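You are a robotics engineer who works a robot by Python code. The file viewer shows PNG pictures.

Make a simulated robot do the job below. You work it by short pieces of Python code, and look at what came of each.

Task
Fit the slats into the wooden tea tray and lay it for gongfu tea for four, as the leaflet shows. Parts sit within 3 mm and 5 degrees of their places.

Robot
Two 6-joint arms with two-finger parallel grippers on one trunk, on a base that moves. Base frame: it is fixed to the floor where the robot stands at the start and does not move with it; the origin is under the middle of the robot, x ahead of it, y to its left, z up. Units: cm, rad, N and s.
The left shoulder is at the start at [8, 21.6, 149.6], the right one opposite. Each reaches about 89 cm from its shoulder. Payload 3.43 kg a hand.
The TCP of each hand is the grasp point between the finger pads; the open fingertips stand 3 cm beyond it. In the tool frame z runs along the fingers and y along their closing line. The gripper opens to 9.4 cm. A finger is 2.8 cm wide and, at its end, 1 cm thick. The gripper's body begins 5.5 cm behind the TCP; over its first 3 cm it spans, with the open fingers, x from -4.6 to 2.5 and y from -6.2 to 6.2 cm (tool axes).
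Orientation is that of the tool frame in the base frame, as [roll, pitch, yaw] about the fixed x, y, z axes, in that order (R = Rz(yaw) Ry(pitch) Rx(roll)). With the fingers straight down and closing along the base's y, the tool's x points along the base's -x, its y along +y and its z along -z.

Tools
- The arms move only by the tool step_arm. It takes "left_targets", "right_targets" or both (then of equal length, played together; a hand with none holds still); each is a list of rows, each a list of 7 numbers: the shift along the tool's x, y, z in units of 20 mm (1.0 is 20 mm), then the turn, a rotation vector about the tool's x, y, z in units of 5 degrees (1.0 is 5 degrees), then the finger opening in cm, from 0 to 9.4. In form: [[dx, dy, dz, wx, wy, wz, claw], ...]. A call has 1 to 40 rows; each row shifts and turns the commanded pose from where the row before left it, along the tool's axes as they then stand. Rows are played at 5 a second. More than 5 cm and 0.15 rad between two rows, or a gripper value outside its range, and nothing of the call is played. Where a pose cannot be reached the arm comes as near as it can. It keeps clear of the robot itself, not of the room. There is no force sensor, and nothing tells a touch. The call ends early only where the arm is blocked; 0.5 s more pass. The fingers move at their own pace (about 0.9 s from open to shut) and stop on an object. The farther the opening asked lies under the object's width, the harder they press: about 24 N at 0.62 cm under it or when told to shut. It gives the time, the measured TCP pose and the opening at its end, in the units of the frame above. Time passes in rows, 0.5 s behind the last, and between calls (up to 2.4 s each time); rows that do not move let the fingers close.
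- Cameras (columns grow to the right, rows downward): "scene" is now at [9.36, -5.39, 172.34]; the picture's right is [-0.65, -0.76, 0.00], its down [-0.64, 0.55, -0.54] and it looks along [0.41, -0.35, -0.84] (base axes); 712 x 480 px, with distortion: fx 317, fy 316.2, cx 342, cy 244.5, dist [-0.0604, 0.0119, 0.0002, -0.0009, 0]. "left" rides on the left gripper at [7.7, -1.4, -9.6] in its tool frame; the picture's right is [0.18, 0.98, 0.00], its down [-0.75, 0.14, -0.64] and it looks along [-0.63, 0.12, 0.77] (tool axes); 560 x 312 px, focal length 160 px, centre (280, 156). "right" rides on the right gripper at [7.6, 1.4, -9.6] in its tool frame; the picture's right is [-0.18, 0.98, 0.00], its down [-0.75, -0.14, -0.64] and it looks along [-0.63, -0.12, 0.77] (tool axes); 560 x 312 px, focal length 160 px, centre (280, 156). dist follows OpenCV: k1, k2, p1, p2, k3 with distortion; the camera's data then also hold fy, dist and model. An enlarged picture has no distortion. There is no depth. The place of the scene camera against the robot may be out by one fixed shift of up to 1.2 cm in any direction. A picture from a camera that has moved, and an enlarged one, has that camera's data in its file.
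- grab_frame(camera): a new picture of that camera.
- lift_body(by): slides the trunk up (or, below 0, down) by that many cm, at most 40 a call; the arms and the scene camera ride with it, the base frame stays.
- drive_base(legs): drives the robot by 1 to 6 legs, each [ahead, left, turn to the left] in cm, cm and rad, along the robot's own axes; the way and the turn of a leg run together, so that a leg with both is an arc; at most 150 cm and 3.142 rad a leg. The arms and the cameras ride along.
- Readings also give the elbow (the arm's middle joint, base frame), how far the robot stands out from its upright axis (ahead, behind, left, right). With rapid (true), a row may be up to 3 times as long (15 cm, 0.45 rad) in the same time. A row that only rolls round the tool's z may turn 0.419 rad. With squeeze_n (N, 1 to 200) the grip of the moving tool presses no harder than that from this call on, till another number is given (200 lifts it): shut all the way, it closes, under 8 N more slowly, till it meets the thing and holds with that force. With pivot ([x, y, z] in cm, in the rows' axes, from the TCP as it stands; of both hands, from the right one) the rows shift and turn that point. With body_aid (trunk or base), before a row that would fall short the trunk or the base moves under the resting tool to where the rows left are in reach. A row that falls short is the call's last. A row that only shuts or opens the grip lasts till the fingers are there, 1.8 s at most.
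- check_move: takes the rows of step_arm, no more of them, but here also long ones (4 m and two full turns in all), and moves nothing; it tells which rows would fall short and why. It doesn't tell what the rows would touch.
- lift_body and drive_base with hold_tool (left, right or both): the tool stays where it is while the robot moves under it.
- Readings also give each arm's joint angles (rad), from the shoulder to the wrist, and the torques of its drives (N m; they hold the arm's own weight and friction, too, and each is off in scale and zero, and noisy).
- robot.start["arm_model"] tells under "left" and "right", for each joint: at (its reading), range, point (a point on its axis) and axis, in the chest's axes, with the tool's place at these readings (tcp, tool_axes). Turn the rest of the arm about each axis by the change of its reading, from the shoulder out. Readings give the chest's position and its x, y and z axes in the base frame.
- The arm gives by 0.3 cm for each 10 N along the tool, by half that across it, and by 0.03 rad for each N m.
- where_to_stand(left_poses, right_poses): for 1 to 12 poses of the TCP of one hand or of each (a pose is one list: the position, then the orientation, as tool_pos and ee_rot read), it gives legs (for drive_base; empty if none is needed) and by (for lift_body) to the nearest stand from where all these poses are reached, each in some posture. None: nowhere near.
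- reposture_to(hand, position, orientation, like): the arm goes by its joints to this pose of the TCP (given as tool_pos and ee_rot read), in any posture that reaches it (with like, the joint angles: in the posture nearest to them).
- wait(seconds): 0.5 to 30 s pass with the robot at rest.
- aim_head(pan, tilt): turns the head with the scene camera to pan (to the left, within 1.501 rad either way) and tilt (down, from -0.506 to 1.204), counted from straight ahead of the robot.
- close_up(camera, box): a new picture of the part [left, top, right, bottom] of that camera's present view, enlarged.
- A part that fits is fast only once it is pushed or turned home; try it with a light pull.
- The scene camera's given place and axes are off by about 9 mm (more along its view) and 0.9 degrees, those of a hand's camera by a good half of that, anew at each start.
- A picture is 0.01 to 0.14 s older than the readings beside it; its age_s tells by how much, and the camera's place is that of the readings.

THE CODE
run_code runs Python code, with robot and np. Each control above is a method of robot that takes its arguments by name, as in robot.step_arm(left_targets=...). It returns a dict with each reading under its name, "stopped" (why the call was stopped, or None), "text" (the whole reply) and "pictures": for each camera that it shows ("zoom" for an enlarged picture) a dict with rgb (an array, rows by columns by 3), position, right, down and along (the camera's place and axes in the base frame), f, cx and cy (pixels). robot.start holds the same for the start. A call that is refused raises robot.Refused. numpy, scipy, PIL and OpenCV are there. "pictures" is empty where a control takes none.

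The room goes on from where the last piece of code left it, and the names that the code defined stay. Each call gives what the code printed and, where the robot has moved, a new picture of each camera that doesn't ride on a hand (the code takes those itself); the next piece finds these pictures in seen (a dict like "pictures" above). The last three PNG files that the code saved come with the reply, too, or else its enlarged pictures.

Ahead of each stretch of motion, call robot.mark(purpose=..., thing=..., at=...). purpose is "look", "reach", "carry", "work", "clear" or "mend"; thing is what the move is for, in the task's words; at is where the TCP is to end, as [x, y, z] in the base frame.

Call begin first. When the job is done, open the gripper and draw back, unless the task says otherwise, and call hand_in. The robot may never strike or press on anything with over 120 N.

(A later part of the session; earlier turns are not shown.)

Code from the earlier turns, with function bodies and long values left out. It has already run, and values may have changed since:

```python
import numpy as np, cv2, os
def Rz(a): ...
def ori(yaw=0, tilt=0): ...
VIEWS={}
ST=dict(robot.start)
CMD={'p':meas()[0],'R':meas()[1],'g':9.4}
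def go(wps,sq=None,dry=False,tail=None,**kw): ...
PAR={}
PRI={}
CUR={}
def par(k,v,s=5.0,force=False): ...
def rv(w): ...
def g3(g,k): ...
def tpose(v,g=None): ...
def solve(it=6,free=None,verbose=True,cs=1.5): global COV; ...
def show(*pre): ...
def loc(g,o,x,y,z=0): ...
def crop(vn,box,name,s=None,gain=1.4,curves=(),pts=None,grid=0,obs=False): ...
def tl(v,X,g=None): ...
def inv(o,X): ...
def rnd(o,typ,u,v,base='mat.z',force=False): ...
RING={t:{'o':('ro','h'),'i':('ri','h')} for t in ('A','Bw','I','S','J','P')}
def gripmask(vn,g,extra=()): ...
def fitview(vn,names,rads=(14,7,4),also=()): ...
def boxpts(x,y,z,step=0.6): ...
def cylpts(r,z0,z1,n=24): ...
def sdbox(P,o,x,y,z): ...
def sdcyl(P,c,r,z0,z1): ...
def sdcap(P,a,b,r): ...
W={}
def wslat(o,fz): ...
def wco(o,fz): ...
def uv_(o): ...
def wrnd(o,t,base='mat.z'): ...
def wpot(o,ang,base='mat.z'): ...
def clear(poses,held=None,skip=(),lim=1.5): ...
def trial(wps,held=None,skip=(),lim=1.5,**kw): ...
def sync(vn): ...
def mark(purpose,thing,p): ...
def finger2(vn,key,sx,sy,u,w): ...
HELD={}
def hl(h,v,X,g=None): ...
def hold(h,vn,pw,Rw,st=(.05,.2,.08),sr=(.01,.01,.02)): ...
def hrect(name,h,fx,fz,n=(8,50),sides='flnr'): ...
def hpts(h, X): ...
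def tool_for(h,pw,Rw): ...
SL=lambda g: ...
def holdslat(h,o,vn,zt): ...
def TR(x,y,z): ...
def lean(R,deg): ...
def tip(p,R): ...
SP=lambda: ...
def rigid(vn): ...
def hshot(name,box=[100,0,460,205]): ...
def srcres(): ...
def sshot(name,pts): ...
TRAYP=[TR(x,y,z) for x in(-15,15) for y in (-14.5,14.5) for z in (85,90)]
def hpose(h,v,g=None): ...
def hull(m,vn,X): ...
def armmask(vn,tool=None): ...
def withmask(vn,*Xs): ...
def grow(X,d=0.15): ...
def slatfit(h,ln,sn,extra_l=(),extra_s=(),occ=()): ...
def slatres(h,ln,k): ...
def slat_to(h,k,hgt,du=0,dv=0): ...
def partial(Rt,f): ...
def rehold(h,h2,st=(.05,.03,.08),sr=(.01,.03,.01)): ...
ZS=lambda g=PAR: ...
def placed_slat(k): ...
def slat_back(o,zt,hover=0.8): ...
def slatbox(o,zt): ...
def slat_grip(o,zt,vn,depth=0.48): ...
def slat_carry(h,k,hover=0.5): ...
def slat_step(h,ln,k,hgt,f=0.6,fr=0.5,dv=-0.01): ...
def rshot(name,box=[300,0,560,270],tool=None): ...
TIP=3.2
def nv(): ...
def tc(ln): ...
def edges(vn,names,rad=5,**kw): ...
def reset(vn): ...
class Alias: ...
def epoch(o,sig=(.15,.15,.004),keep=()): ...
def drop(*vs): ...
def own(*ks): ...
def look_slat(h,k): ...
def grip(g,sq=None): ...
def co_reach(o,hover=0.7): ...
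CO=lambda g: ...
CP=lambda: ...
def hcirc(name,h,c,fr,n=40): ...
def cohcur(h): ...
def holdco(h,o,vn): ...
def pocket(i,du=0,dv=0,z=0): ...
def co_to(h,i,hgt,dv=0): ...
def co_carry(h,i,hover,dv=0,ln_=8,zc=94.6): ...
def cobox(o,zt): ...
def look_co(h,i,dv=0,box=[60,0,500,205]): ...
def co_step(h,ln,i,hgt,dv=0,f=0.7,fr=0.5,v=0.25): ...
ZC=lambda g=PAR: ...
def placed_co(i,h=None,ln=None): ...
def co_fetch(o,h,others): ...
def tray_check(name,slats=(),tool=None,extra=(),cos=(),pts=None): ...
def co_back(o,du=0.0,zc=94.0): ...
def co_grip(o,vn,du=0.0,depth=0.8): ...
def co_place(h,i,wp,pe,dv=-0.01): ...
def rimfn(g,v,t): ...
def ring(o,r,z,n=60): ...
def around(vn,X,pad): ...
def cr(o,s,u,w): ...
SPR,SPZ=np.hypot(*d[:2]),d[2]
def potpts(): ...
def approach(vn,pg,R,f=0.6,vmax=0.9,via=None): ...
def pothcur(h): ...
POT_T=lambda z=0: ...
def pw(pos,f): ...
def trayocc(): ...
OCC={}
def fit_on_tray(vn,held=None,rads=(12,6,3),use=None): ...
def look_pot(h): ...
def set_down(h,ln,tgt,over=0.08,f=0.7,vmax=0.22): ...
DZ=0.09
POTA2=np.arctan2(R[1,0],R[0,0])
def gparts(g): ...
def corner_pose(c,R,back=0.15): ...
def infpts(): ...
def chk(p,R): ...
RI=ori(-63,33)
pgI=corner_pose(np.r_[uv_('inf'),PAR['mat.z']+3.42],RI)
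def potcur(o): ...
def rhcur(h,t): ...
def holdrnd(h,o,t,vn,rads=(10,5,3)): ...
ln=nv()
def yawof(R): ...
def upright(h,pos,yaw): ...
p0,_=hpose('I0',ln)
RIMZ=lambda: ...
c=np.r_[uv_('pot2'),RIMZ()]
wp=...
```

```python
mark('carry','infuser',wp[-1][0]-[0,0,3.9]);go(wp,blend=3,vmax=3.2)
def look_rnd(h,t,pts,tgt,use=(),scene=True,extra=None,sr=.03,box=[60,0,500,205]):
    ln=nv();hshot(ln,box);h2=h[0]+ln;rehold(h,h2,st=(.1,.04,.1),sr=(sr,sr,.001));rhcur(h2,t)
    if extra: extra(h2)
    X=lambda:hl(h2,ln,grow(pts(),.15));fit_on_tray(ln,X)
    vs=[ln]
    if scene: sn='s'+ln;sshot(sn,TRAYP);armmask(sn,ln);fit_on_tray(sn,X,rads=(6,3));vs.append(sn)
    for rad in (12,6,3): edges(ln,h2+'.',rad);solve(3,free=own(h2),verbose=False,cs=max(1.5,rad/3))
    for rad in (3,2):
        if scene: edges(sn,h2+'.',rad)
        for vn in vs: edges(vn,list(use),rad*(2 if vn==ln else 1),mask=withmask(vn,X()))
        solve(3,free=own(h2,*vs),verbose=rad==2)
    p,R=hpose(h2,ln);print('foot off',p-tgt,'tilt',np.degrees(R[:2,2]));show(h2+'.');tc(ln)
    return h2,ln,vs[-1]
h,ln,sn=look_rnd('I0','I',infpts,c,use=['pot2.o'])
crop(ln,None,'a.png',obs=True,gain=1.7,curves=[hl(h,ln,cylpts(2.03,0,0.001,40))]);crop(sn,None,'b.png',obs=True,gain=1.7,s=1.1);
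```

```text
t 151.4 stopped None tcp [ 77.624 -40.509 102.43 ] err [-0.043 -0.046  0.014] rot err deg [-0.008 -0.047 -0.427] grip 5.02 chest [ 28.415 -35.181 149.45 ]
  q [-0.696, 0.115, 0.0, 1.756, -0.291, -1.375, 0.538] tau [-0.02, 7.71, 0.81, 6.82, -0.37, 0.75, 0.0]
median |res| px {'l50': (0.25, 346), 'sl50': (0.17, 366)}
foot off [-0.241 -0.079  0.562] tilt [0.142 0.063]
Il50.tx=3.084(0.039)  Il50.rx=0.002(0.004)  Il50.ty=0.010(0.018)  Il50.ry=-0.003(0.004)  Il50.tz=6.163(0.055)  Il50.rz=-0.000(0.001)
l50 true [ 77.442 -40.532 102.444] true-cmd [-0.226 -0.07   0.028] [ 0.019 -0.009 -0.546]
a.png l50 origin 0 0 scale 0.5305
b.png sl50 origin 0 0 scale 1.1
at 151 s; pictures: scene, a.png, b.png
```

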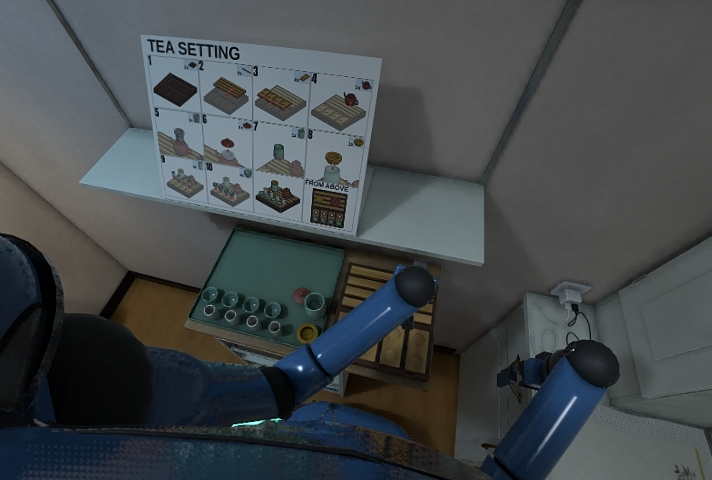

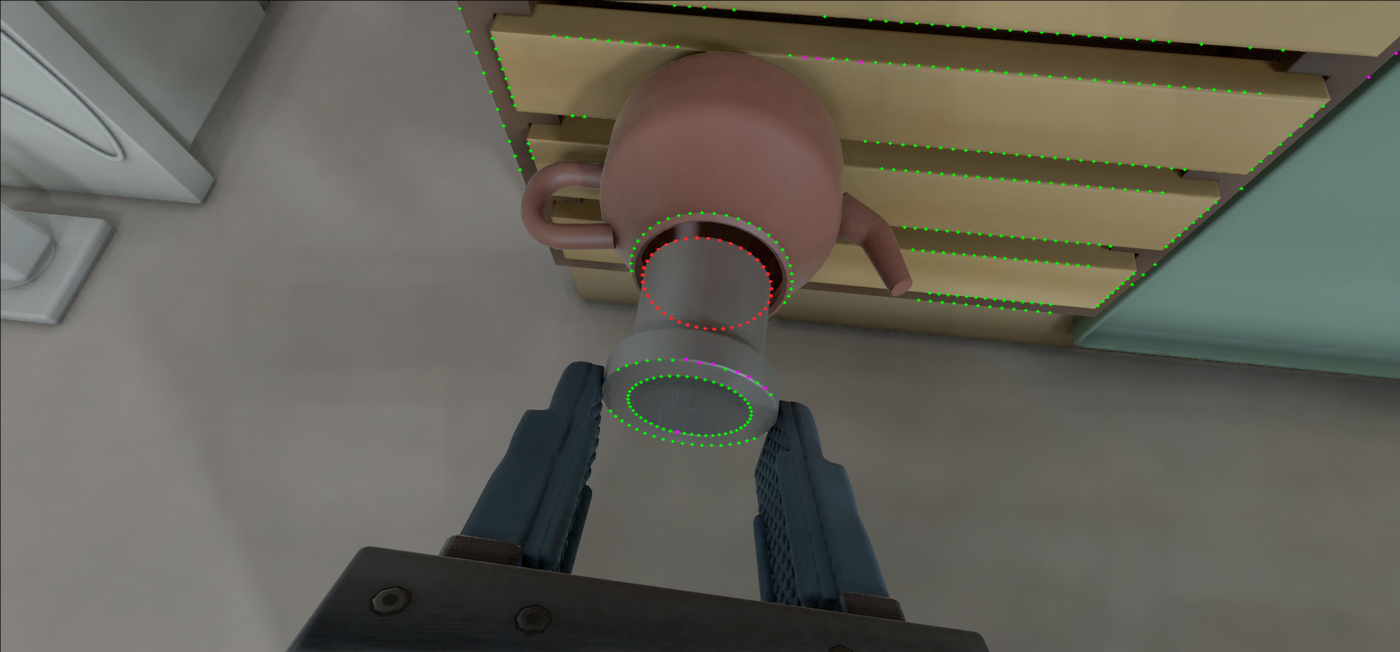

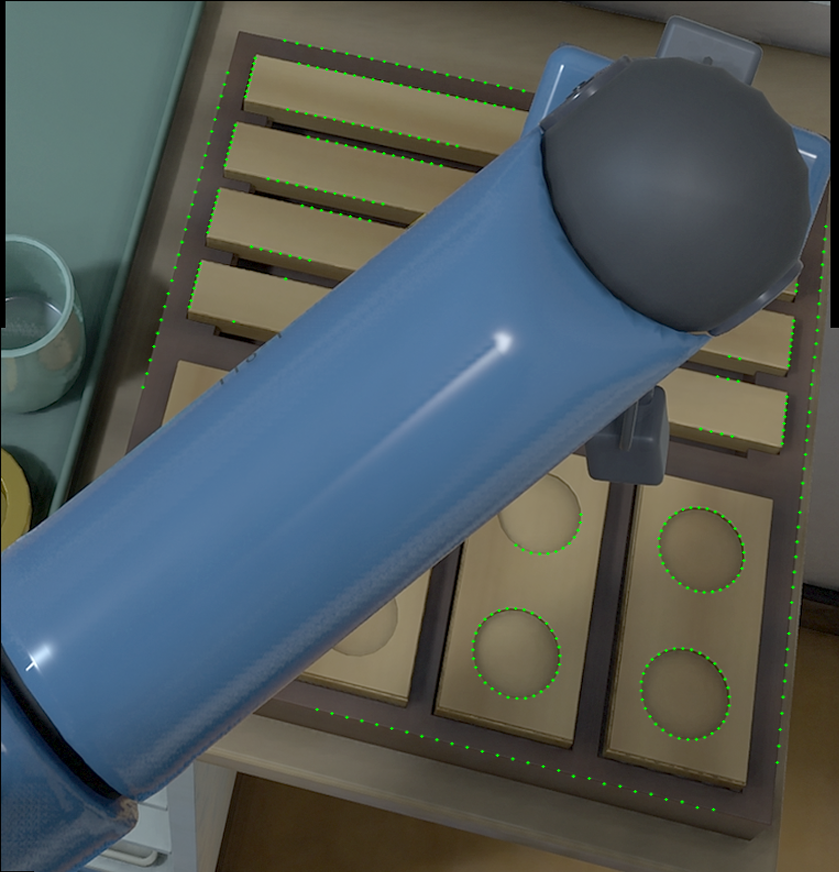

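```python
rshot('r3',box=[370,60,560,312],tool=ln);show(sn+'.')
for k in 'xyz': PRI[f'r3.t{k}']=(0,0.25);PRI[f'r3.r{k}']=(0,0.005);PAR[f'r3.t{k}']=PAR[f'r2.t{k}'];PAR[f'r3.r{k}']=PAR[f'r2.r{k}']
crop('r3',None,'a.png',gain=1.8,curves=[k for k in CUR if k.startswith(('tray.o','S0.t','S1.t','S2.t','S3.t','K4.','K3.','pot2.o',h+'.'))]);
```

```text
sl50.tx=-0.013(0.062)  sl50.rx=0.001(0.001)  sl50.ty=-0.012(0.068)  sl50.ry=0.000(0.001)  sl50.tz=0.000(0.043)  sl50.rz=-0.000(0.001)
a.png r3 origin 0 0 scale 0.6618
at 151 s; pictures: a.png
```

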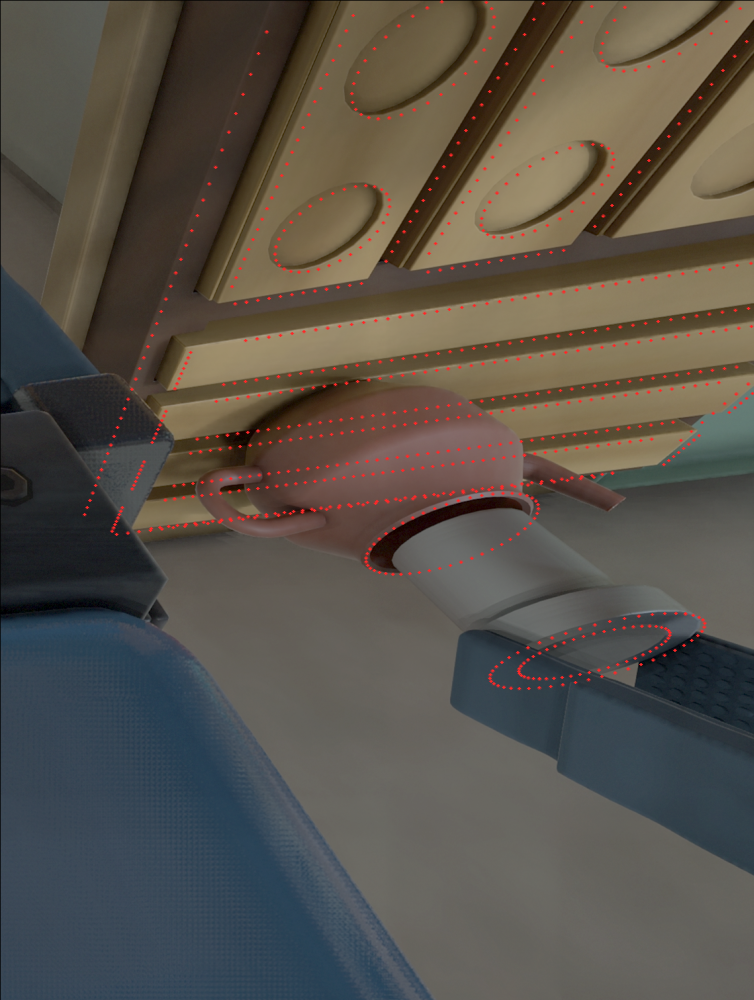

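```python
def leftocc(ln):
    g=VIEWS[ln]['g'];return [tl(ln,boxpts((-1.55,1.55),(s*(g/2-.1),s*(g/2+1.6)),(-7,3.3),3)) for s in(-1,1)]+[tl(ln,boxpts((-2.7,2.7),(-4.8,4.8),(-12.5,-5.3),3))]
def rfit(rn,ln,held=None,use=(),rads=(16,10,6,3)):
    occ=[f() for f in OCC.values()]+([held] if held is not None else [])
    for rad in rads:
        edges(rn,['K4.r','K3.r'] if rad>12 else ['K4.r','K3.r','S0.t','S1.t:n','S1.t:r'],rad,mask=withmask(rn,*occ,*leftocc(ln)))
        if rad<8 and use: edges(rn,list(use),rad,mask=withmask(rn,*([held] if held is not None else []),*leftocc(ln)))
        solve(3,free=own(rn),verbose=rad==rads[-1],cs=max(1.5,rad/3))
rfit('r3',ln,hl(h,ln,grow(infpts(),.1)),use=['pot2.o']);show('r3.')
crop('r3',[480,650,1140,1100],'a.png',gain=2,obs=True,curves=[h+'.o',h+'.i',hl(h,ln,cylpts(2.03,-DZ,-DZ+.001,40)),hl(h,ln,cylpts(2.54,3.33,3.331,40))]);
```

```text
median |res| px {'r3': (0.3, 276)}
r3.tx=0.004(0.037)  r3.rx=0.000(0.001)  r3.ty=0.125(0.031)  r3.ry=-0.001(0.001)  r3.tz=-0.043(0.046)  r3.rz=-0.001(0.001)
a.png r3 origin 480 650 scale 2.1244
at 151 s; pictures: a.png
```

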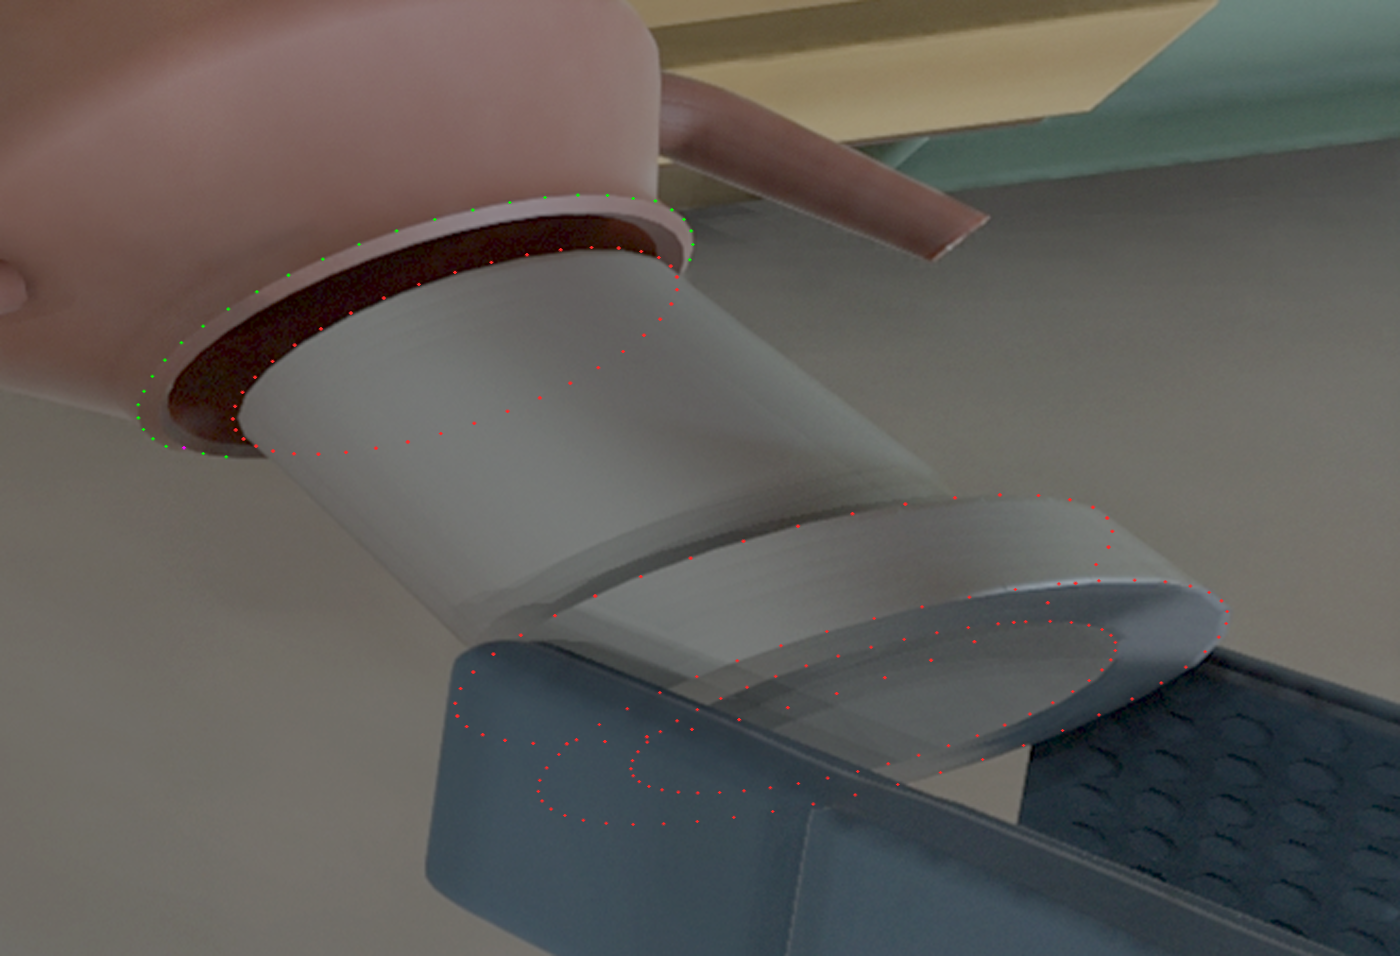

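```python
drop('r3',sn)
p,R=hpose(h,ln);d=c-p;sync(ln);seatI=c-[0,0,3.33];p0=CMD['p'].copy();lat=np.r_[0.88*d[:2],0]
go([(p0+lat+[0,0,-0.25],CMD['R']),(p0+lat+[0,0,d[2]-3.33+0.3],CMD['R'])],vmax=0.7,blend=0.1);drop(ln)
h,ln,sn=look_rnd(h,'I',infpts,seatI,scene=False)
crop(ln,None,'a.png',obs=True,gain=1.7,s=.4);
```

```text
t 152.9 stopped None tcp [ 77.837 -40.545  98.87 ] err [ 0.184 -0.082  0.018] rot err deg [-0.027 -0.039  0.119] grip 5.02 chest [ 28.419 -35.19  149.45 ]
  q [-0.693, 0.108, 0.0, 1.649, -0.298, -1.267, 0.567] tau [-0.19, 7.76, 0.81, 6.68, -0.43, 0.52, 0.11]
median |res| px {'l51': (0.26, 334)}
foot off [-0.011 -0.084  0.247] tilt [0.164 0.018]
Il51.tx=3.084(0.039)  Il51.rx=0.002(0.004)  Il51.ty=0.011(0.018)  Il51.ry=-0.003(0.004)  Il51.tz=6.163(0.055)  Il51.rz=-0.000(0.001)
l51 true [ 77.676 -40.541  98.799] true-cmd [ 0.022 -0.079 -0.053] [0.025 0.031 0.034]
a.png l51 origin 0 0 scale 0.4
at 153 s; pictures: scene, a.png
```

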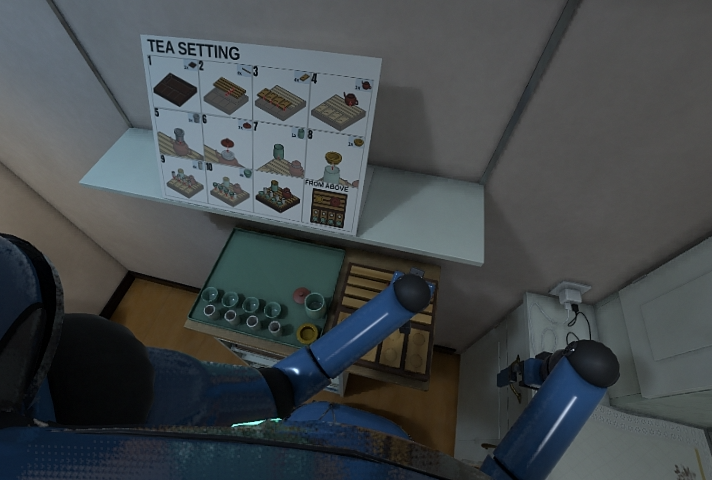

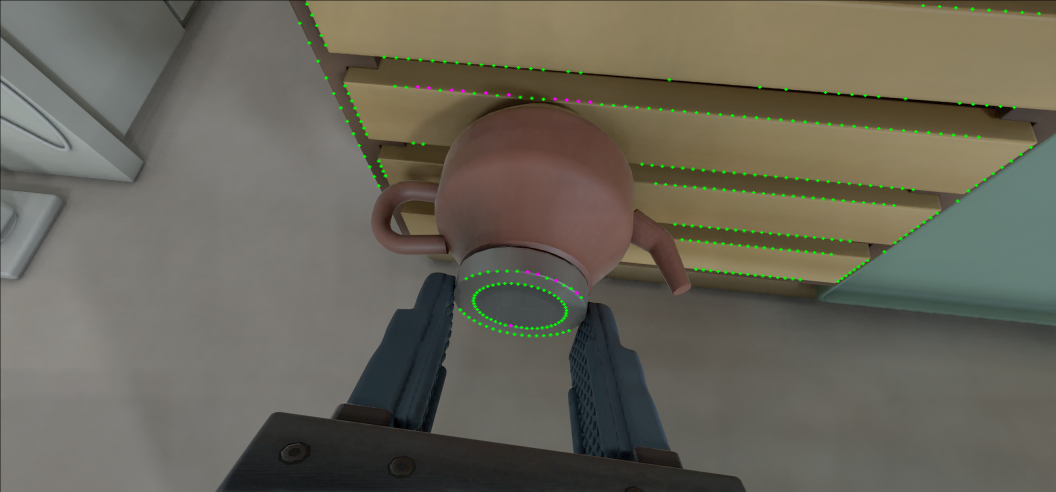

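```python
import inspect
mark('carry','infuser',CMD['p']+[0,0.06,-0.3])
set_down(h,ln,seatI,over=0.05)
drop([ln])
h,ln,sn=look_rnd(h,'I',infpts,seatI,scene=False)
crop(ln,[60,0,500,205],'a.png',obs=True)
print(RING)
show('Ld.');show('I.');show('J.');show('S.');show('A.');show('Bw.')
```

```text
move [ 0.011  0.084 -0.247]
t 153.8 stopped None tcp [ 77.744 -40.532  98.64 ] err [ 0.061 -0.049  0.138] rot err deg [0.107 0.023 0.751] grip 5.02 chest [ 28.414 -35.203 149.45 ]
  q [-0.693, 0.106, 0.0, 1.642, -0.304, -1.264, 0.579] tau [0.19, 7.89, 0.09, 7.07, -0.37, 0.63, 0.05]
median |res| px {'l52': (0.25, 352)}
foot off [-0.023 -0.025 -0.012] tilt [ 0.061 -0.048]
Il52.tx=3.080(0.039)  Il52.rx=-0.000(0.004)  Il52.ty=0.010(0.018)  Il52.ry=-0.004(0.004)  Il52.tz=6.165(0.055)  Il52.rz=-0.000(0.001)
l52 true [ 77.66  -40.501  98.54 ] true-cmd [-0.023 -0.018  0.038] [0.115 0.014 0.531]
a.png l52 origin 60 0 scale 3.1818
{'A': {'o': ('ro', 'h'), 'i': ('ri', 'h')}, 'Bw': {'o': ('ro', 'h'), 'i': ('ri', 'h')}, 'I': {'o': ('ro', 'h'), 'i': ('ri', 'h')}, 'S': {'o': ('ro', 'h'), 'i': ('ri', 'h')}, 'J': {'o': ('ro', 'h'), 'i': ('ri', 'h')}, 'P': {'o': ('ro', 'h'), 'i': ('ri', 'h')}, 'Ld': {'o': ('ro', 'h')}}
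Ld.ro=2.579  Ld.ri=0.000  Ld.h=0.655
I.ro=2.539  I.ri=1.790  I.h=4.231
J.ro=2.694  J.ri=2.397  J.h=6.528
S.ro=2.889  S.ri=1.939  S.h=2.020
A.ro=1.552  A.ri=1.279  A.h=4.949
Bw.ro=2.351  Bw.ri=2.234  Bw.h=2.942
at 154 s; pictures: scene, a.png
```

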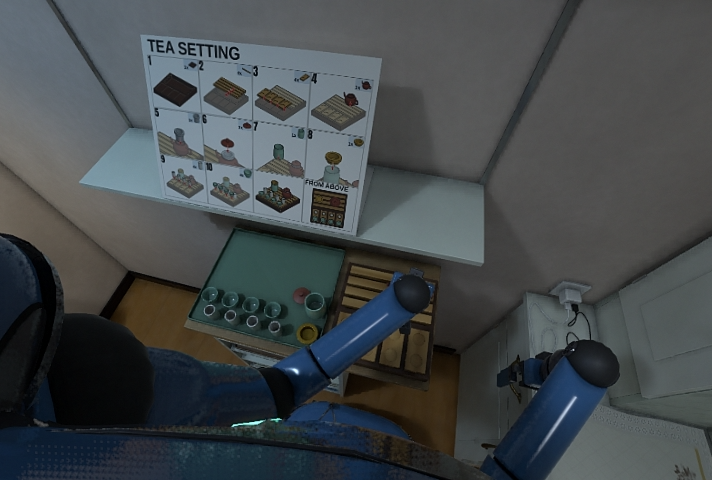

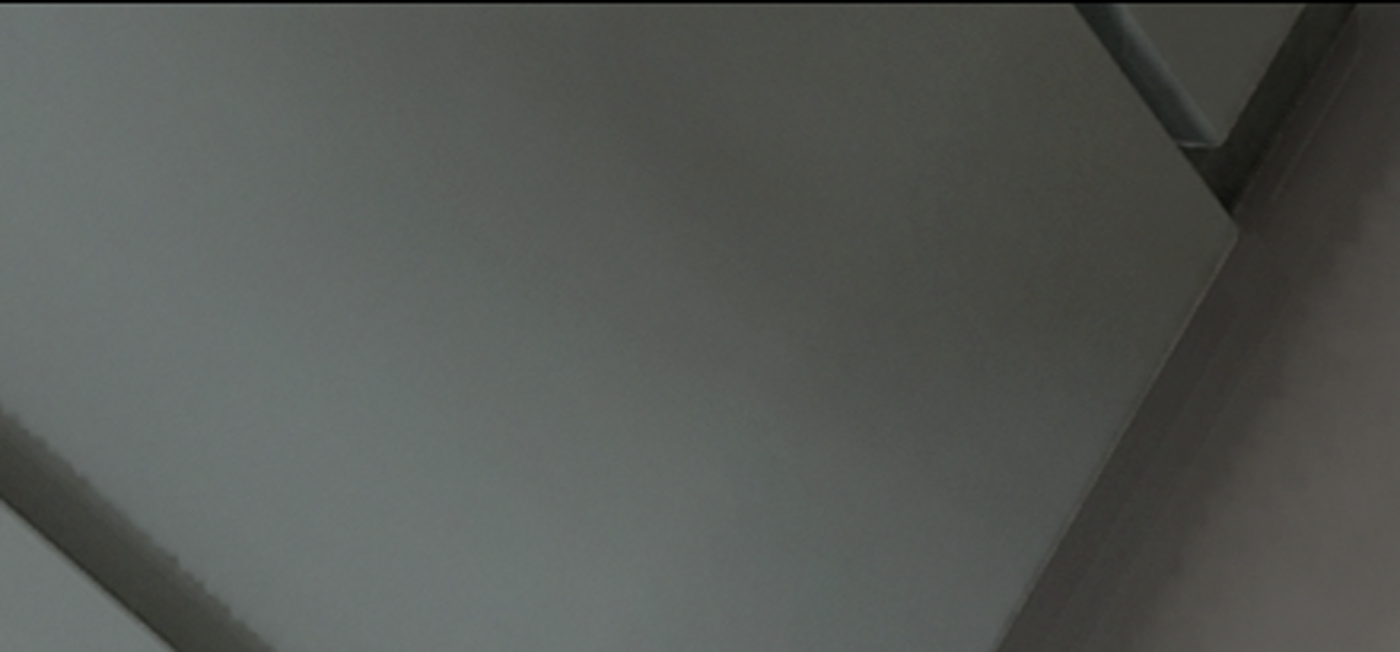

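```python
crop(ln,None,'a.png',obs=True)
print(VIEWS[ln]['rgb'].shape)
print(list(W), list(OCC))
```

```text
a.png l52 origin 0 0 scale 0.5305
(1229, 2639, 3)
['shelf', 'leaflet', 'wall', 'mat', 'tray', 'a1', 'b1', 'a2', 'b2', 'a3', 'b3', 'a4', 'b4', 'str', 'jug', 'lid', 'S3', 'S2', 'S1', 'S0', 'K4', 'K3', 'K2', 'K1', 'rimR', 'pot2'] ['pot']
at 154 s; pictures: a.png
```

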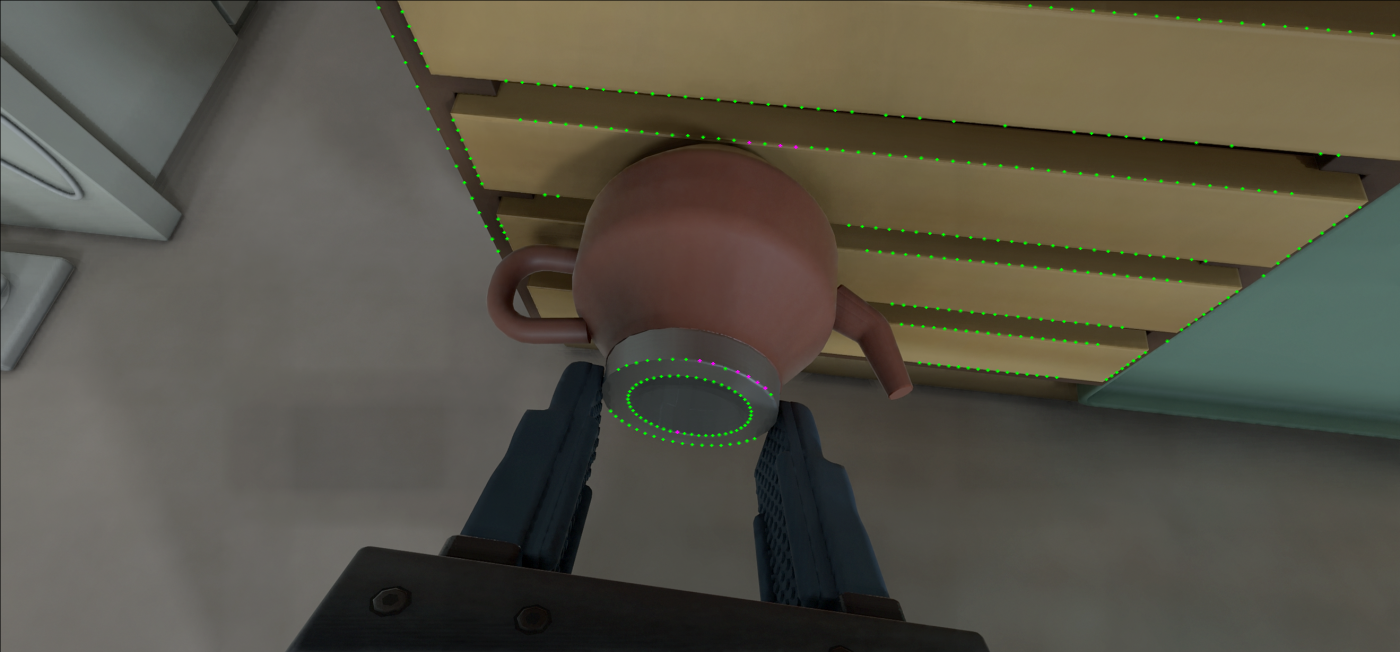

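```python
PAR0=dict(PAR)
pI=hpose(h,ln)[0];print(pI,RIMZ(),seatI)
par('zi.z',RIMZ()-3.33,0.1,True)
rnd('inf2','I',pI[0],pI[1],base='zi.z',force=True)
INFTOP=lambda:PAR['zi.z']+PAR['I.h']
W['inf2']=lambda P:sdcyl(P,uv_('inf2'),2.56,RIMZ(),INFTOP())
OCC['inf']=lambda:cylpts(2.7,0,1.0)+np.r_[uv_('inf2'),RIMZ()]
print(INFTOP(),uv_('pot2'),uv_('inf2'))
sync(ln)
lid=np.r_[uv_('lid'),PAR['mat.z']]
for yaw in (10,0,-10,-20,-30,-45):
    for tl in (33,38):
        R=ori(yaw,tl);pg=corner_pose(lid+[0,0,1.35],R);print(yaw,tl,pg.round(2),chk(pg,R));clear([(pg,R,3.0)],None,('lid',),2.0)
print('place')
for tl in (33,38,42):
    R=ori(-8,tl);pg=corner_pose(np.r_[uv_('inf2'),INFTOP()-0.35+1.35+1.2],R);print(tl,pg.round(2),chk(pg,R));clear([(pg,R,1.3)],None,('inf2',),4.0)
print([ (k,[c for c in CUR if c.startswith('lid')]) for k in [0]], [k for k in VIEWS])
```

```text
[ 78.395 -40.602  91.689] 95.03022414093768 [ 78.417 -40.577  91.7  ]
95.93157974658216 [ 78.417 -40.577] [ 78.395 -40.602]
10 33 [ 71.72 -11.19  90.04] every row is in reach
1 rows; ik err 0.0 q5 min -0.91 q6 0.19 0.19 q4 0.11 | {'fingers-mat': (1.35, 0), 'fingers-jug': (-0.73, 0), 'body-jug': (1.52, 0)}
10 38 [ 71.42 -11.24  89.98] every row is in reach
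1 rows; ik err 0.0 q5 min -0.79 q6 0.23 0.23 q4 0.14 | {'fingers-mat': (1.35, 0), 'fingers-jug': (-0.89, 0), 'body-jug': (1.0, 0)}
0 33 [ 71.7  -11.06  90.04] every row is in reach
1 rows; ik err 0.0 q5 min -0.91 q6 -0.13 -0.13 q4 0.07 | {'fingers-mat': (1.35, 0), 'fingers-jug': (-0.47, 0), 'body-jug': (1.52, 0)}
0 38 [ 71.41 -11.06  89.98] every row is in reach
1 rows; ik err 0.0 q5 min -0.78 q6 -0.16 -0.16 q4 0.1 | {'fingers-mat': (1.35, 0), 'camera-a4': (1.72, 0), 'fingers-jug': (-0.47, 0), 'body-jug': (1.12, 0)}
-10 33 [ 71.72 -10.94  90.04] every row is in reach
1 rows; ik err 0.0 q5 min -0.95 q6 -0.45 -0.45 q4 0.24 | {'fingers-mat': (1.35, 0), 'camera-a4': (1.91, 0), 'fingers-jug': (-0.02, 0), 'body-jug': (1.85, 0)}
-10 38 [ 71.42 -10.89  89.98] every row is in reach
1 rows; ik err 0.0 q5 min -0.84 q6 -0.53 -0.53 q4 0.32 | {'fingers-mat': (1.35, 0), 'camera-a4': (0.79, 0), 'fingers-jug': (-0.02, 0), 'body-jug': (1.82, 0)}
-20 33 [ 71.75 -10.82  90.04] every row is in reach
1 rows; ik err 0.0 q5 min -1.03 q6 -0.73 -0.73 q4 0.37 | {'fingers-mat': (1.35, 0), 'camera-a4': (1.91, 0), 'fingers-jug': (0.25, 0)}
-20 38 [ 71.47 -10.71  89.98] every row is in reach
1 rows; ik err 0.0 q5 min -0.95 q6 -0.83 -0.83 q4 0.48 | {'fingers-mat': (1.35, 0), 'camera-a4': (0.79, 0), 'fingers-jug': (0.25, 0)}
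-30 33 [ 71.8  -10.7   90.04] every row is in reach
1 rows; ik err 0.0 q5 min -1.13 q6 -0.97 -0.97 q4 0.47 | {'fingers-mat': (1.35, 0), 'fingers-jug': (0.33, 0)}
-30 38 [ 71.54 -10.55  89.98] every row is in reach
1 rows; ik err 0.0 q5 min -1.08 q6 -1.07 -1.07 q4 0.58 | {'fingers-mat': (1.35, 0), 'camera-a3': (1.29, 0), 'camera-a4': (1.06, 0), 'fingers-jug': (0.33, 0)}
-45 33 [ 71.92 -10.55  90.04] every row is in reach
1 rows; ik err 0.0 q5 min -1.3 q6 -1.26 -1.26 q4 0.55 | {'fingers-mat': (1.35, 0), 'fingers-jug': (0.17, 0)}
-45 38 [ 71.7  -10.34  89.98] every row is in reach
1 rows; ik err 0.0 q5 min -1.27 q6 -1.35 -1.35 q4 0.65 | {'fingers-mat': (1.35, 0), 'camera-a3': (1.08, 0), 'fingers-jug': (0.25, 0)}
place
33 [ 77.68 -40.5  101.58] every row is in reach
1 rows; ik err 0.0 q5 min -1.35 q6 0.55 0.55 q4 0.3 | {'body-shelf': (3.21, 0), 'wrist-shelf': (3.14, 0), 'forearm-shelf': (2.95, 0), 'fingers-pot2': (3.1, 0)}
38 [ 77.39 -40.46 101.52] every row is in reach
1 rows; ik err 0.0 q5 min -1.26 q6 0.6 0.6 q4 0.36 | {'fingers-pot2': (3.1, 0)}
42 [ 77.16 -40.43 101.45] every row is in reach
1 rows; ik err 0.0 q5 min -1.18 q6 0.64 0.64 q4 0.42 | {'fingers-pot2': (3.1, 0)}
[(0, ['lid.o'])] ['s0', 's0shelf', 'l0', 'r0', 's1', 's1shelf', 'l1', 'l2', 'l3', 'l4', 'l5', 's2', 'l6', 's3', 'l7', 's4', 'r1', 'l8', 's5', 'l9', 's6', 'l10', 's7', 'l11', 's8', 'l12', 's9', 'l13', 'l14', 's10', 'l15', 's11', 'l16', 's12', 'l17', 's13', 'r2', 'sm1', 'l18', 'l19', 'l20', 's14', 'l21', 's15', 'l22', 's16', 'l23', 'l24', 'st1', 'l26', 's17', 'l27', 's18', 'l28', 'l29', 'l30', 'l31', 'l32', 'l33', 'st2', 'l34', 'l35', 'l36', 'l37', 'l38', 'l39', 'l40', 'l41', 'l42', 'l43', 'l44', 'l45', 'l46', 'sl46', 'l47', 'sl47', 'l48', 'st3', 'l49', 'l50', 'sl50', 'r3', 'l51', 'l52']
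at 154 s; pictures: scene
```

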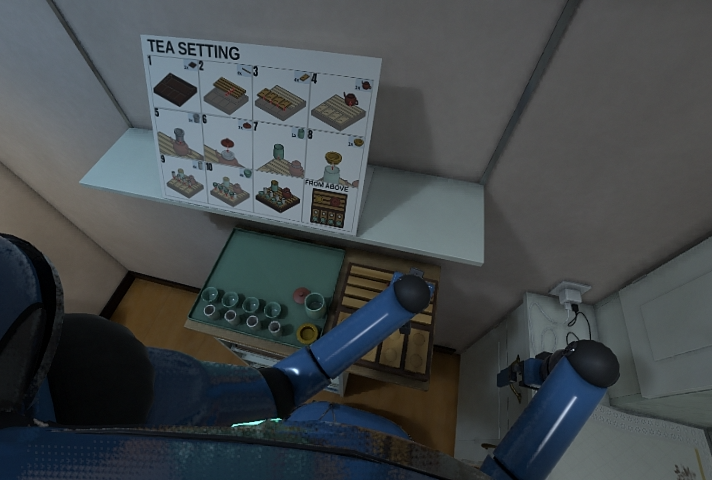

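```python
drop([ln])
Rl=ori(-25,33);pgl=corner_pose(lid+[0,0,1.35],Rl)
away=np.array([0.49,0.87,0])
hov=pgl+[0,0,2.2]+0.4*away-0.6*Rl[:,2]
p0=CMD['p'].copy();R0=CMD['R'].copy()
g0=CMD['g'];CMD['g']=6.0
wps=[(p0+[-0.7,0.1,2.2],R0,6.0),(np.array([73.5,-28,101.0]),ori(-15,33),4.0),(np.array([71.4,-11.5,98.8]),Rl,2.2),(hov,Rl,2.2)]
trial(wps,blend=4,lim=2.0)
clear([(pgl,Rl,2.2)],None,('lid',),2.0)
CMD['g']=g0
```

```text
19 rows; ik err 0.0 q5 min -1.33 q6 -0.83 0.57 q4 0.41 | {'fingers-pot2': (0.95, 0), 'fingers-inf2': (0.47, 0), 'fingers-jug': (1.08, 17), 'fingers-lid': (1.71, 18)}
every row is in reach
1 rows; ik err 0.0 q5 min -1.08 q6 -0.85 -0.85 q4 0.42 | {'fingers-mat': (1.35, 0), 'camera-a4': (1.99, 0), 'fingers-jug': (0.71, 0)}
at 154 s; pictures: scene
```

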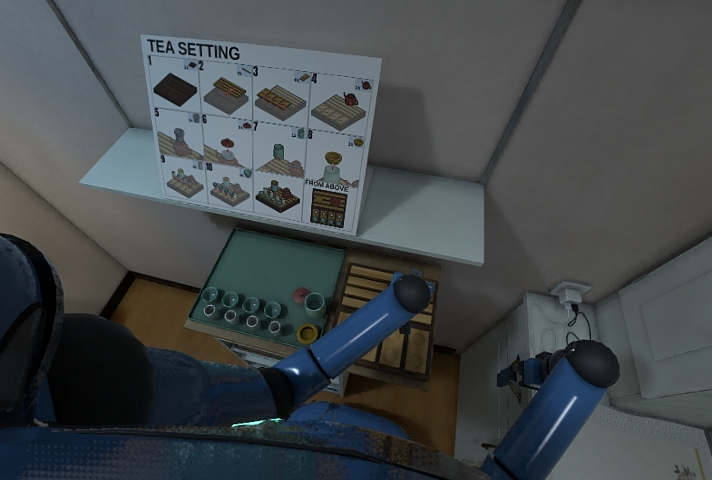

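```python
mark('clear','infuser',p0+[-0.8,0.1,2.8])
grip(6.0)
lr=nv();hshot(lr,[60,0,500,205]);crop(lr,[900,200,1900,1000],'b.png')
mark('reach','lid',pgl)
wps=[(p0+[-0.8,0.1,2.8],R0,6.0),(np.array([73.5,-28,101.3]),ori(-15,33),4.0),(np.array([71.4,-11.3,98.8]),Rl,2.2),(hov,Rl,2.2)]
go(wps,blend=4)
ln=nv();hshot(ln,[60,0,500,205])
crop(ln,None,'a.png',curves=['lid.o','jug.o','jug.i','b4.o'])
print([c for c in CUR if not c[0].isupper()])
```

```text
t 154.5 stopped None tcp [ 77.766 -40.533  98.59 ] err [ 0.106 -0.031  0.05 ] rot err deg [-0.056  0.016  0.189] grip 6.01 chest [ 28.432 -35.195 149.45 ]
  q [-0.693, 0.108, 0.0, 1.641, -0.302, -1.262, 0.579] tau [-0.37, 8.79, 0.24, 6.76, -0.46, 0.51, -0.06]
Traceback (most recent call last):
  File "code104", line 3, in <module>
    lr=nv();hshot(lr,[60,0,500,205]);crop(lr,[900,200,1900,1000],'b.png')
            ~~~~~^^^^^^^^^^^^^^^^^^^
  File "code31", line 13, in hshot
    shot('left',name,box=box);regview(name);rigid(name);LV.append(name);VIEWS[name]['g']=ST['left_grip_width'];VIEWS[name]['cmd']=(CMD['p'].copy(),CMD['R'].copy());gripmask(name,ST['left_grip_width'])
                                                                                                                                                                    ~~~~~~~~^^^^^^^^^^^^^^^^^^^^^^^^^^^^
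  File "code24", line 11, in gripmask
    uv=pj(v,tl(v,[[x,y,z] for x in b[0] for y in b[1] for z in b[2]]));uv=uv[np.isfinite(uv).all(1)]
            ~~^^^^^^^^^^^^^^^^^^^^^^^^^^^^^^^^^^^^^^^^^^^^^^^^^^^^^^^
TypeError: 'int' object is not callable
at 155 s; pictures: scene, 1949_zoom.png, 1950_zoom.png, 1951_zoom.png
```

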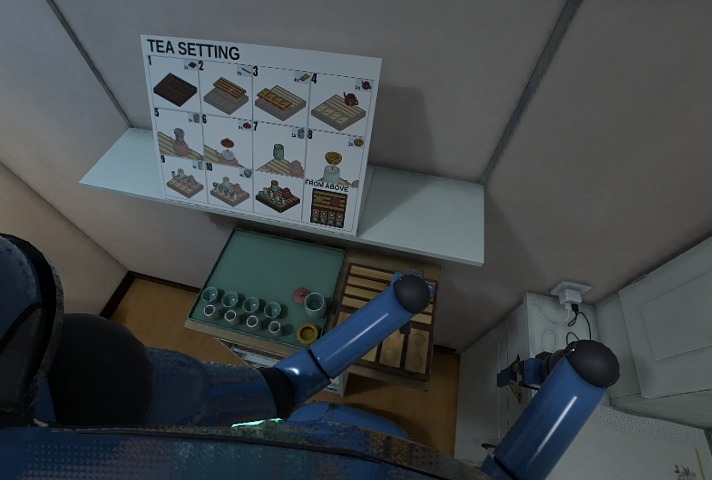

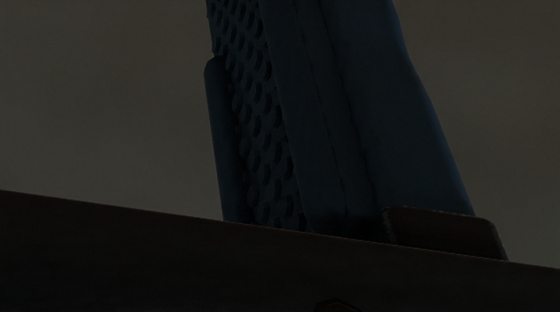

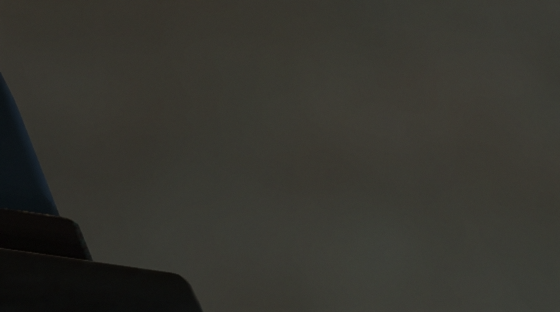

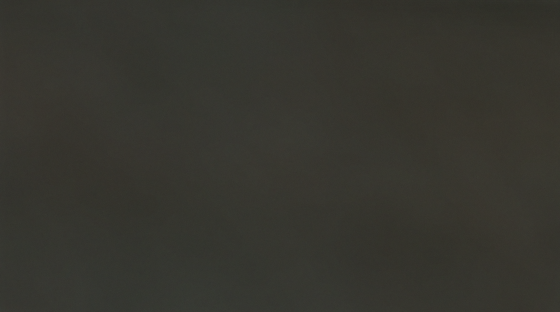

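```python
import linecache,re
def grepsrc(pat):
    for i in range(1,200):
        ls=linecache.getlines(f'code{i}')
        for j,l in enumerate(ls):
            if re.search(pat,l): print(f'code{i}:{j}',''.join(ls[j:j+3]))
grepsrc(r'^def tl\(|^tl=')
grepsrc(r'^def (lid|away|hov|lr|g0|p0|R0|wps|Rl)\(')
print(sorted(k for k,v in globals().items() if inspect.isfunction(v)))
```

```text
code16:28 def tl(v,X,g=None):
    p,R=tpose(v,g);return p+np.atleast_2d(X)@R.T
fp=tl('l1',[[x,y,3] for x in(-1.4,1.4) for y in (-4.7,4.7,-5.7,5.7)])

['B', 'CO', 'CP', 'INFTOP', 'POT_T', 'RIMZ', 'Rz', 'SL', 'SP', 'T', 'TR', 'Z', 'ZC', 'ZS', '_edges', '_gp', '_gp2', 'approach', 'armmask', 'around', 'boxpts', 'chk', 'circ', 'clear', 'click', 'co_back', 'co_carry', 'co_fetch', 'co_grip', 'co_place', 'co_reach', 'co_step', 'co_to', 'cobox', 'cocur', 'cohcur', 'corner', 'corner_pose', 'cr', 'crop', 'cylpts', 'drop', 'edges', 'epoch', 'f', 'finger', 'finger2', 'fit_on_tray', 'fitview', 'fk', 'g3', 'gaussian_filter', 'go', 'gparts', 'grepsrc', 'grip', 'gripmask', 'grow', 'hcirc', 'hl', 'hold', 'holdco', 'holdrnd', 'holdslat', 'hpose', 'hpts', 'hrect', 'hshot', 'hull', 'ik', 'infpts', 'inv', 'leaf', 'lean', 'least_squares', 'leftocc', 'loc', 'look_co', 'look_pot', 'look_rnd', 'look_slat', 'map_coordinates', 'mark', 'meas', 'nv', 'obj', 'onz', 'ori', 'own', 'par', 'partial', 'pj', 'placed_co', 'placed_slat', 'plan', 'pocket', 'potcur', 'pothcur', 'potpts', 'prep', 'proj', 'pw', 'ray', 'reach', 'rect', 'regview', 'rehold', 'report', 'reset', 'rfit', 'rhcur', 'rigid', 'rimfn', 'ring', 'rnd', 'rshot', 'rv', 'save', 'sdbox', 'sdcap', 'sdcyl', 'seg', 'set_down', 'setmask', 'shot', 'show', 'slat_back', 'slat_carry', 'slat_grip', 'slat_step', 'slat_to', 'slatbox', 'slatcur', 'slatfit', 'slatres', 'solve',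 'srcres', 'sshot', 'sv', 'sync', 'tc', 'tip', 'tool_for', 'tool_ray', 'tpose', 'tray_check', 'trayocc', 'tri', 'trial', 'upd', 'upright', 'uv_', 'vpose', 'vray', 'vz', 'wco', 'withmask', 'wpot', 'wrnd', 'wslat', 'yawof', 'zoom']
at 155 s; pictures: none, as the robot has not moved
```

```python
def tl(v,X,g=None):
    p,R=tpose(v,g);return p+np.atleast_2d(X)@R.T
gripmask(lr,ST['left_grip_width']);crop(lr,[800,200,1900,1000],'b.png')
mark('reach','lid',pgl)
wps=[(p0+[-0.8,0.1,2.8],R0,6.0),(np.array([73.5,-28,101.3]),ori(-15,33),4.0),(np.array([71.4,-11.3,98.8]),Rl,2.2),(hov,Rl,2.2)]
go(wps,blend=4)
ln=nv();hshot(ln,[60,0,500,205])
crop(ln,None,'a.png',curves=['lid.o','jug.o','jug.i','b4.o'])
print([c for c in CUR if not c[0].isupper()])
```

```text
b.png l53 origin 800 200 scale 1.25
t 158.6 stopped None tcp [ 71.893 -10.311  92.64 ] err [ 0.221 -0.039 -0.107] rot err deg [-0.496 -0.088 -0.055] grip 2.19 chest [ 28.415 -35.181 149.45 ]
  q [0.319, -0.246, 0.0, 1.82, 0.424, -1.169, -0.841] tau [0.13, 3.75, 0.84, 7.17, 0.39, 0.43, 0.04]
a.png l54 origin 0 0 scale 0.5305
['tray.o:f', 'tray.o:n', 'tray.o:l', 'tray.o:r', 'tray.p1:f', 'tray.p1:n', 'tray.p1:l', 'tray.p1:r', 'tray.nL1:f', 'tray.nL1:n', 'tray.nL1:l', 'tray.nR1:f', 'tray.nR1:n', 'tray.nR1:r', 'tray.p2:f', 'tray.p2:n', 'tray.p2:l', 'tray.p2:r', 'tray.nL2:f', 'tray.nL2:n', 'tray.nL2:l', 'tray.nR2:f', 'tray.nR2:n', 'tray.nR2:r', 'tray.p3:f', 'tray.p3:n', 'tray.p3:l', 'tray.p3:r', 'tray.nL3:f', 'tray.nL3:n', 'tray.nL3:l', 'tray.nR3:f', 'tray.nR3:n', 'tray.nR3:r', 'tray.p4:f', 'tray.p4:n', 'tray.p4:l', 'tray.p4:r', 'tray.nL4:f', 'tray.nL4:n', 'tray.nL4:l', 'tray.nR4:f', 'tray.nR4:n', 'tray.nR4:r', 'tray.bas:f', 'tray.bas:n', 'sN1.t:f', 'sN1.t:n', 'sN1.t:l', 'sN1.t:r', 'sF1.t:f', 'sF1.t:n', 'sF1.t:l', 'sF1.t:r', 'c1.t:f',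 'c1.t:n', 'c1.t:l', 'c1.t:r', 'c1.rf', 'c1.rn', 'c2.t:f', 'c2.t:n', 'c2.t:l', 'c2.t:r', 'c2.rf', 'c2.rn', 'c3.t:f', 'c3.t:n', 'c3.t:l', 'c3.t:r', 'c3.rf', 'c3.rn', 'c4.t:f', 'c4.t:n', 'c4.t:l', 'c4.t:r', 'c4.rf', 'c4.rn', 'a1.o', 'a1.i', 'a2.o', 'a2.i', 'a3.o', 'a3.i', 'a4.o', 'a4.i', 'b1.o', 'b2.o', 'b3.o', 'b4.o', 'inf.o', 'inf.i', 'str.o', 'str.i', 'jug.o', 'jug.i', 'pot.o', 'pot.i', 'lid.o', 'trd.nL1:f', 'trd.nR1:f', 'trd.p1:f', 'trd.nL2:f', 'trd.nR2:f', 'trd.p2:f', 'trd.nL3:f', 'trd.nR3:f', 'trd.p3:f', 'trd.nL4:f', 'trd.nR4:f', 'trd.p4:f', 'trd.bas:f', 'rail:e', 'rail:l', 'rail:r', 'h1.t:f', 'h1.t:n', 'h1.t:l', 'h1.t:r', 'h1.b:n', 'h1b.t:f', 'h1b.t:n', 'h1b.t:l', 'h1b.t:r', 'h1b.b:n', 'h1c.t:f', 'h1c.t:n', 'h1c.t:l', 'h1c.t:r', 'h1c.b:n', 'h1d.t:f', 'h1d.t:n', 'h1d.t:l', 'h1d.t:r', 'h1d.b:n', 'h1e.t:f', 'h1e.t:n', 'h1e.t:l', 'h1e.t:r', 'h1e.b:n', 'h1f.t:f', 'h1f.t:n', 'h1f.t:l', 'h1f.t:r', 'h1f.b:n', 'sN0.t:f', 'sN0.t:n', 'sN0.t:l', 'sN0.t:r', 'sF0.t:f', 'sF0.t:n', 'sF0.t:l', 'sF0.t:r', 'h2.t:f', 'h2.t:n', 'h2.t:l', 'h2.t:r', 'h2x14.t:f', 'h2x14.t:n', 'h2x14.t:l', 'h2x14.t:r', 'h2x14.b:n', 'h2x14x15.t:f', 'h2x14x15.t:n', 'h2x14x15.t:l', 'h2x14x15.t:r', 'h2x14x15.b:n', 'h2x14x15x16.t:f', 'h2x14x15x16.t:n', 'h2x14x15x16.t:l', 'h2x14x15x16.t:r', 'h2x14x15x16.b:n', 'h2x14x15x16x17.t:f', 'h2x14x15x16x17.t:n', 'h2x14x15x16x17.t:l', 'h2x14x15x16x17.t:r', 'h2x14x15x16x17.b:n', 'h3.t:f', 'h3.t:n', 'h3.t:l', 'h3.t:r', 'h3x20.t:f', 'h3x20.t:n', 'h3x20.t:l', 'h3x20.t:r', 'h3x20.b:n', 'h3x21.t:f', 'h3x21.t:n', 'h3x21.t:l', 'h3x21.t:r', 'h3x21.b:n', 'h3x22.t:f', 'h3x22.t:n', 'h3x22.t:l', 'h3x22.t:r', 'h3x22.b:n', 'h4.t:f', 'h4.t:n', 'h4.t:l', 'h4.t:r', 'h4x26.t:f', 'h4x26.t:n', 'h4x26.t:l', 'h4x26.t:r', 'h4x26.b:n', 'h4x27.t:f', 'h4x27.t:n', 'h4x27.t:l', 'h4x27.t:r', 'h4x27.b:n',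 'k4.t:f', 'k4.t:n', 'k4.t:l', 'k4.t:r', 'k4.rf', 'k4.rn', 'k4xl30.t:f', 'k4xl30.t:n', 'k4xl30.t:l', 'k4xl30.t:r', 'k4xl30.rf', 'k4xl30.rn', 'trd.q1:l', 'trd.q2:l', 'trd.q3:l', 'trd.q4:l', 'k4xl31.t:f', 'k4xl31.t:n', 'k4xl31.t:l', 'k4xl31.t:r', 'k4xl31.rf', 'k4xl31.rn', 'k3.t:f', 'k3.t:n', 'k3.t:l', 'k3.t:r', 'k3.rf', 'k3.rn', 'k3xl34.t:f', 'k3xl34.t:n', 'k3xl34.t:l', 'k3xl34.t:r', 'k3xl34.rf', 'k3xl34.rn', 'k3xl35.t:f', 'k3xl35.t:n', 'k3xl35.t:l', 'k3xl35.t:r', 'k3xl35.rf', 'k3xl35.rn', 'k2.t:f', 'k2.t:n', 'k2.t:l', 'k2.t:r', 'k2.rf', 'k2.rn', 'k2xl38.t:f', 'k2xl38.t:n', 'k2xl38.t:l', 'k2xl38.t:r', 'k2xl38.rf', 'k2xl38.rn', 'k2xl39.t:f', 'k2xl39.t:n', 'k2xl39.t:l', 'k2xl39.t:r', 'k2xl39.rf', 'k2xl39.rn', 'rim', 'k1.t:f', 'k1.t:n', 'k1.t:l', 'k1.t:r', 'k1.rf', 'k1.rn', 'k1xl42.t:f', 'k1xl42.t:n', 'k1xl42.t:l', 'k1xl42.t:r', 'k1xl42.rf', 'k1xl42.rn', 'k1xl43.t:f', 'k1xl43.t:n', 'k1xl43.t:l', 'k1xl43.t:r', 'k1xl43.rf', 'k1xl43.rn', 'pot2.o', 'pot2.i', 'pot2.s', 'inf2.o', 'inf2.i']
at 159 s; pictures: scene, b.png, a.png
```

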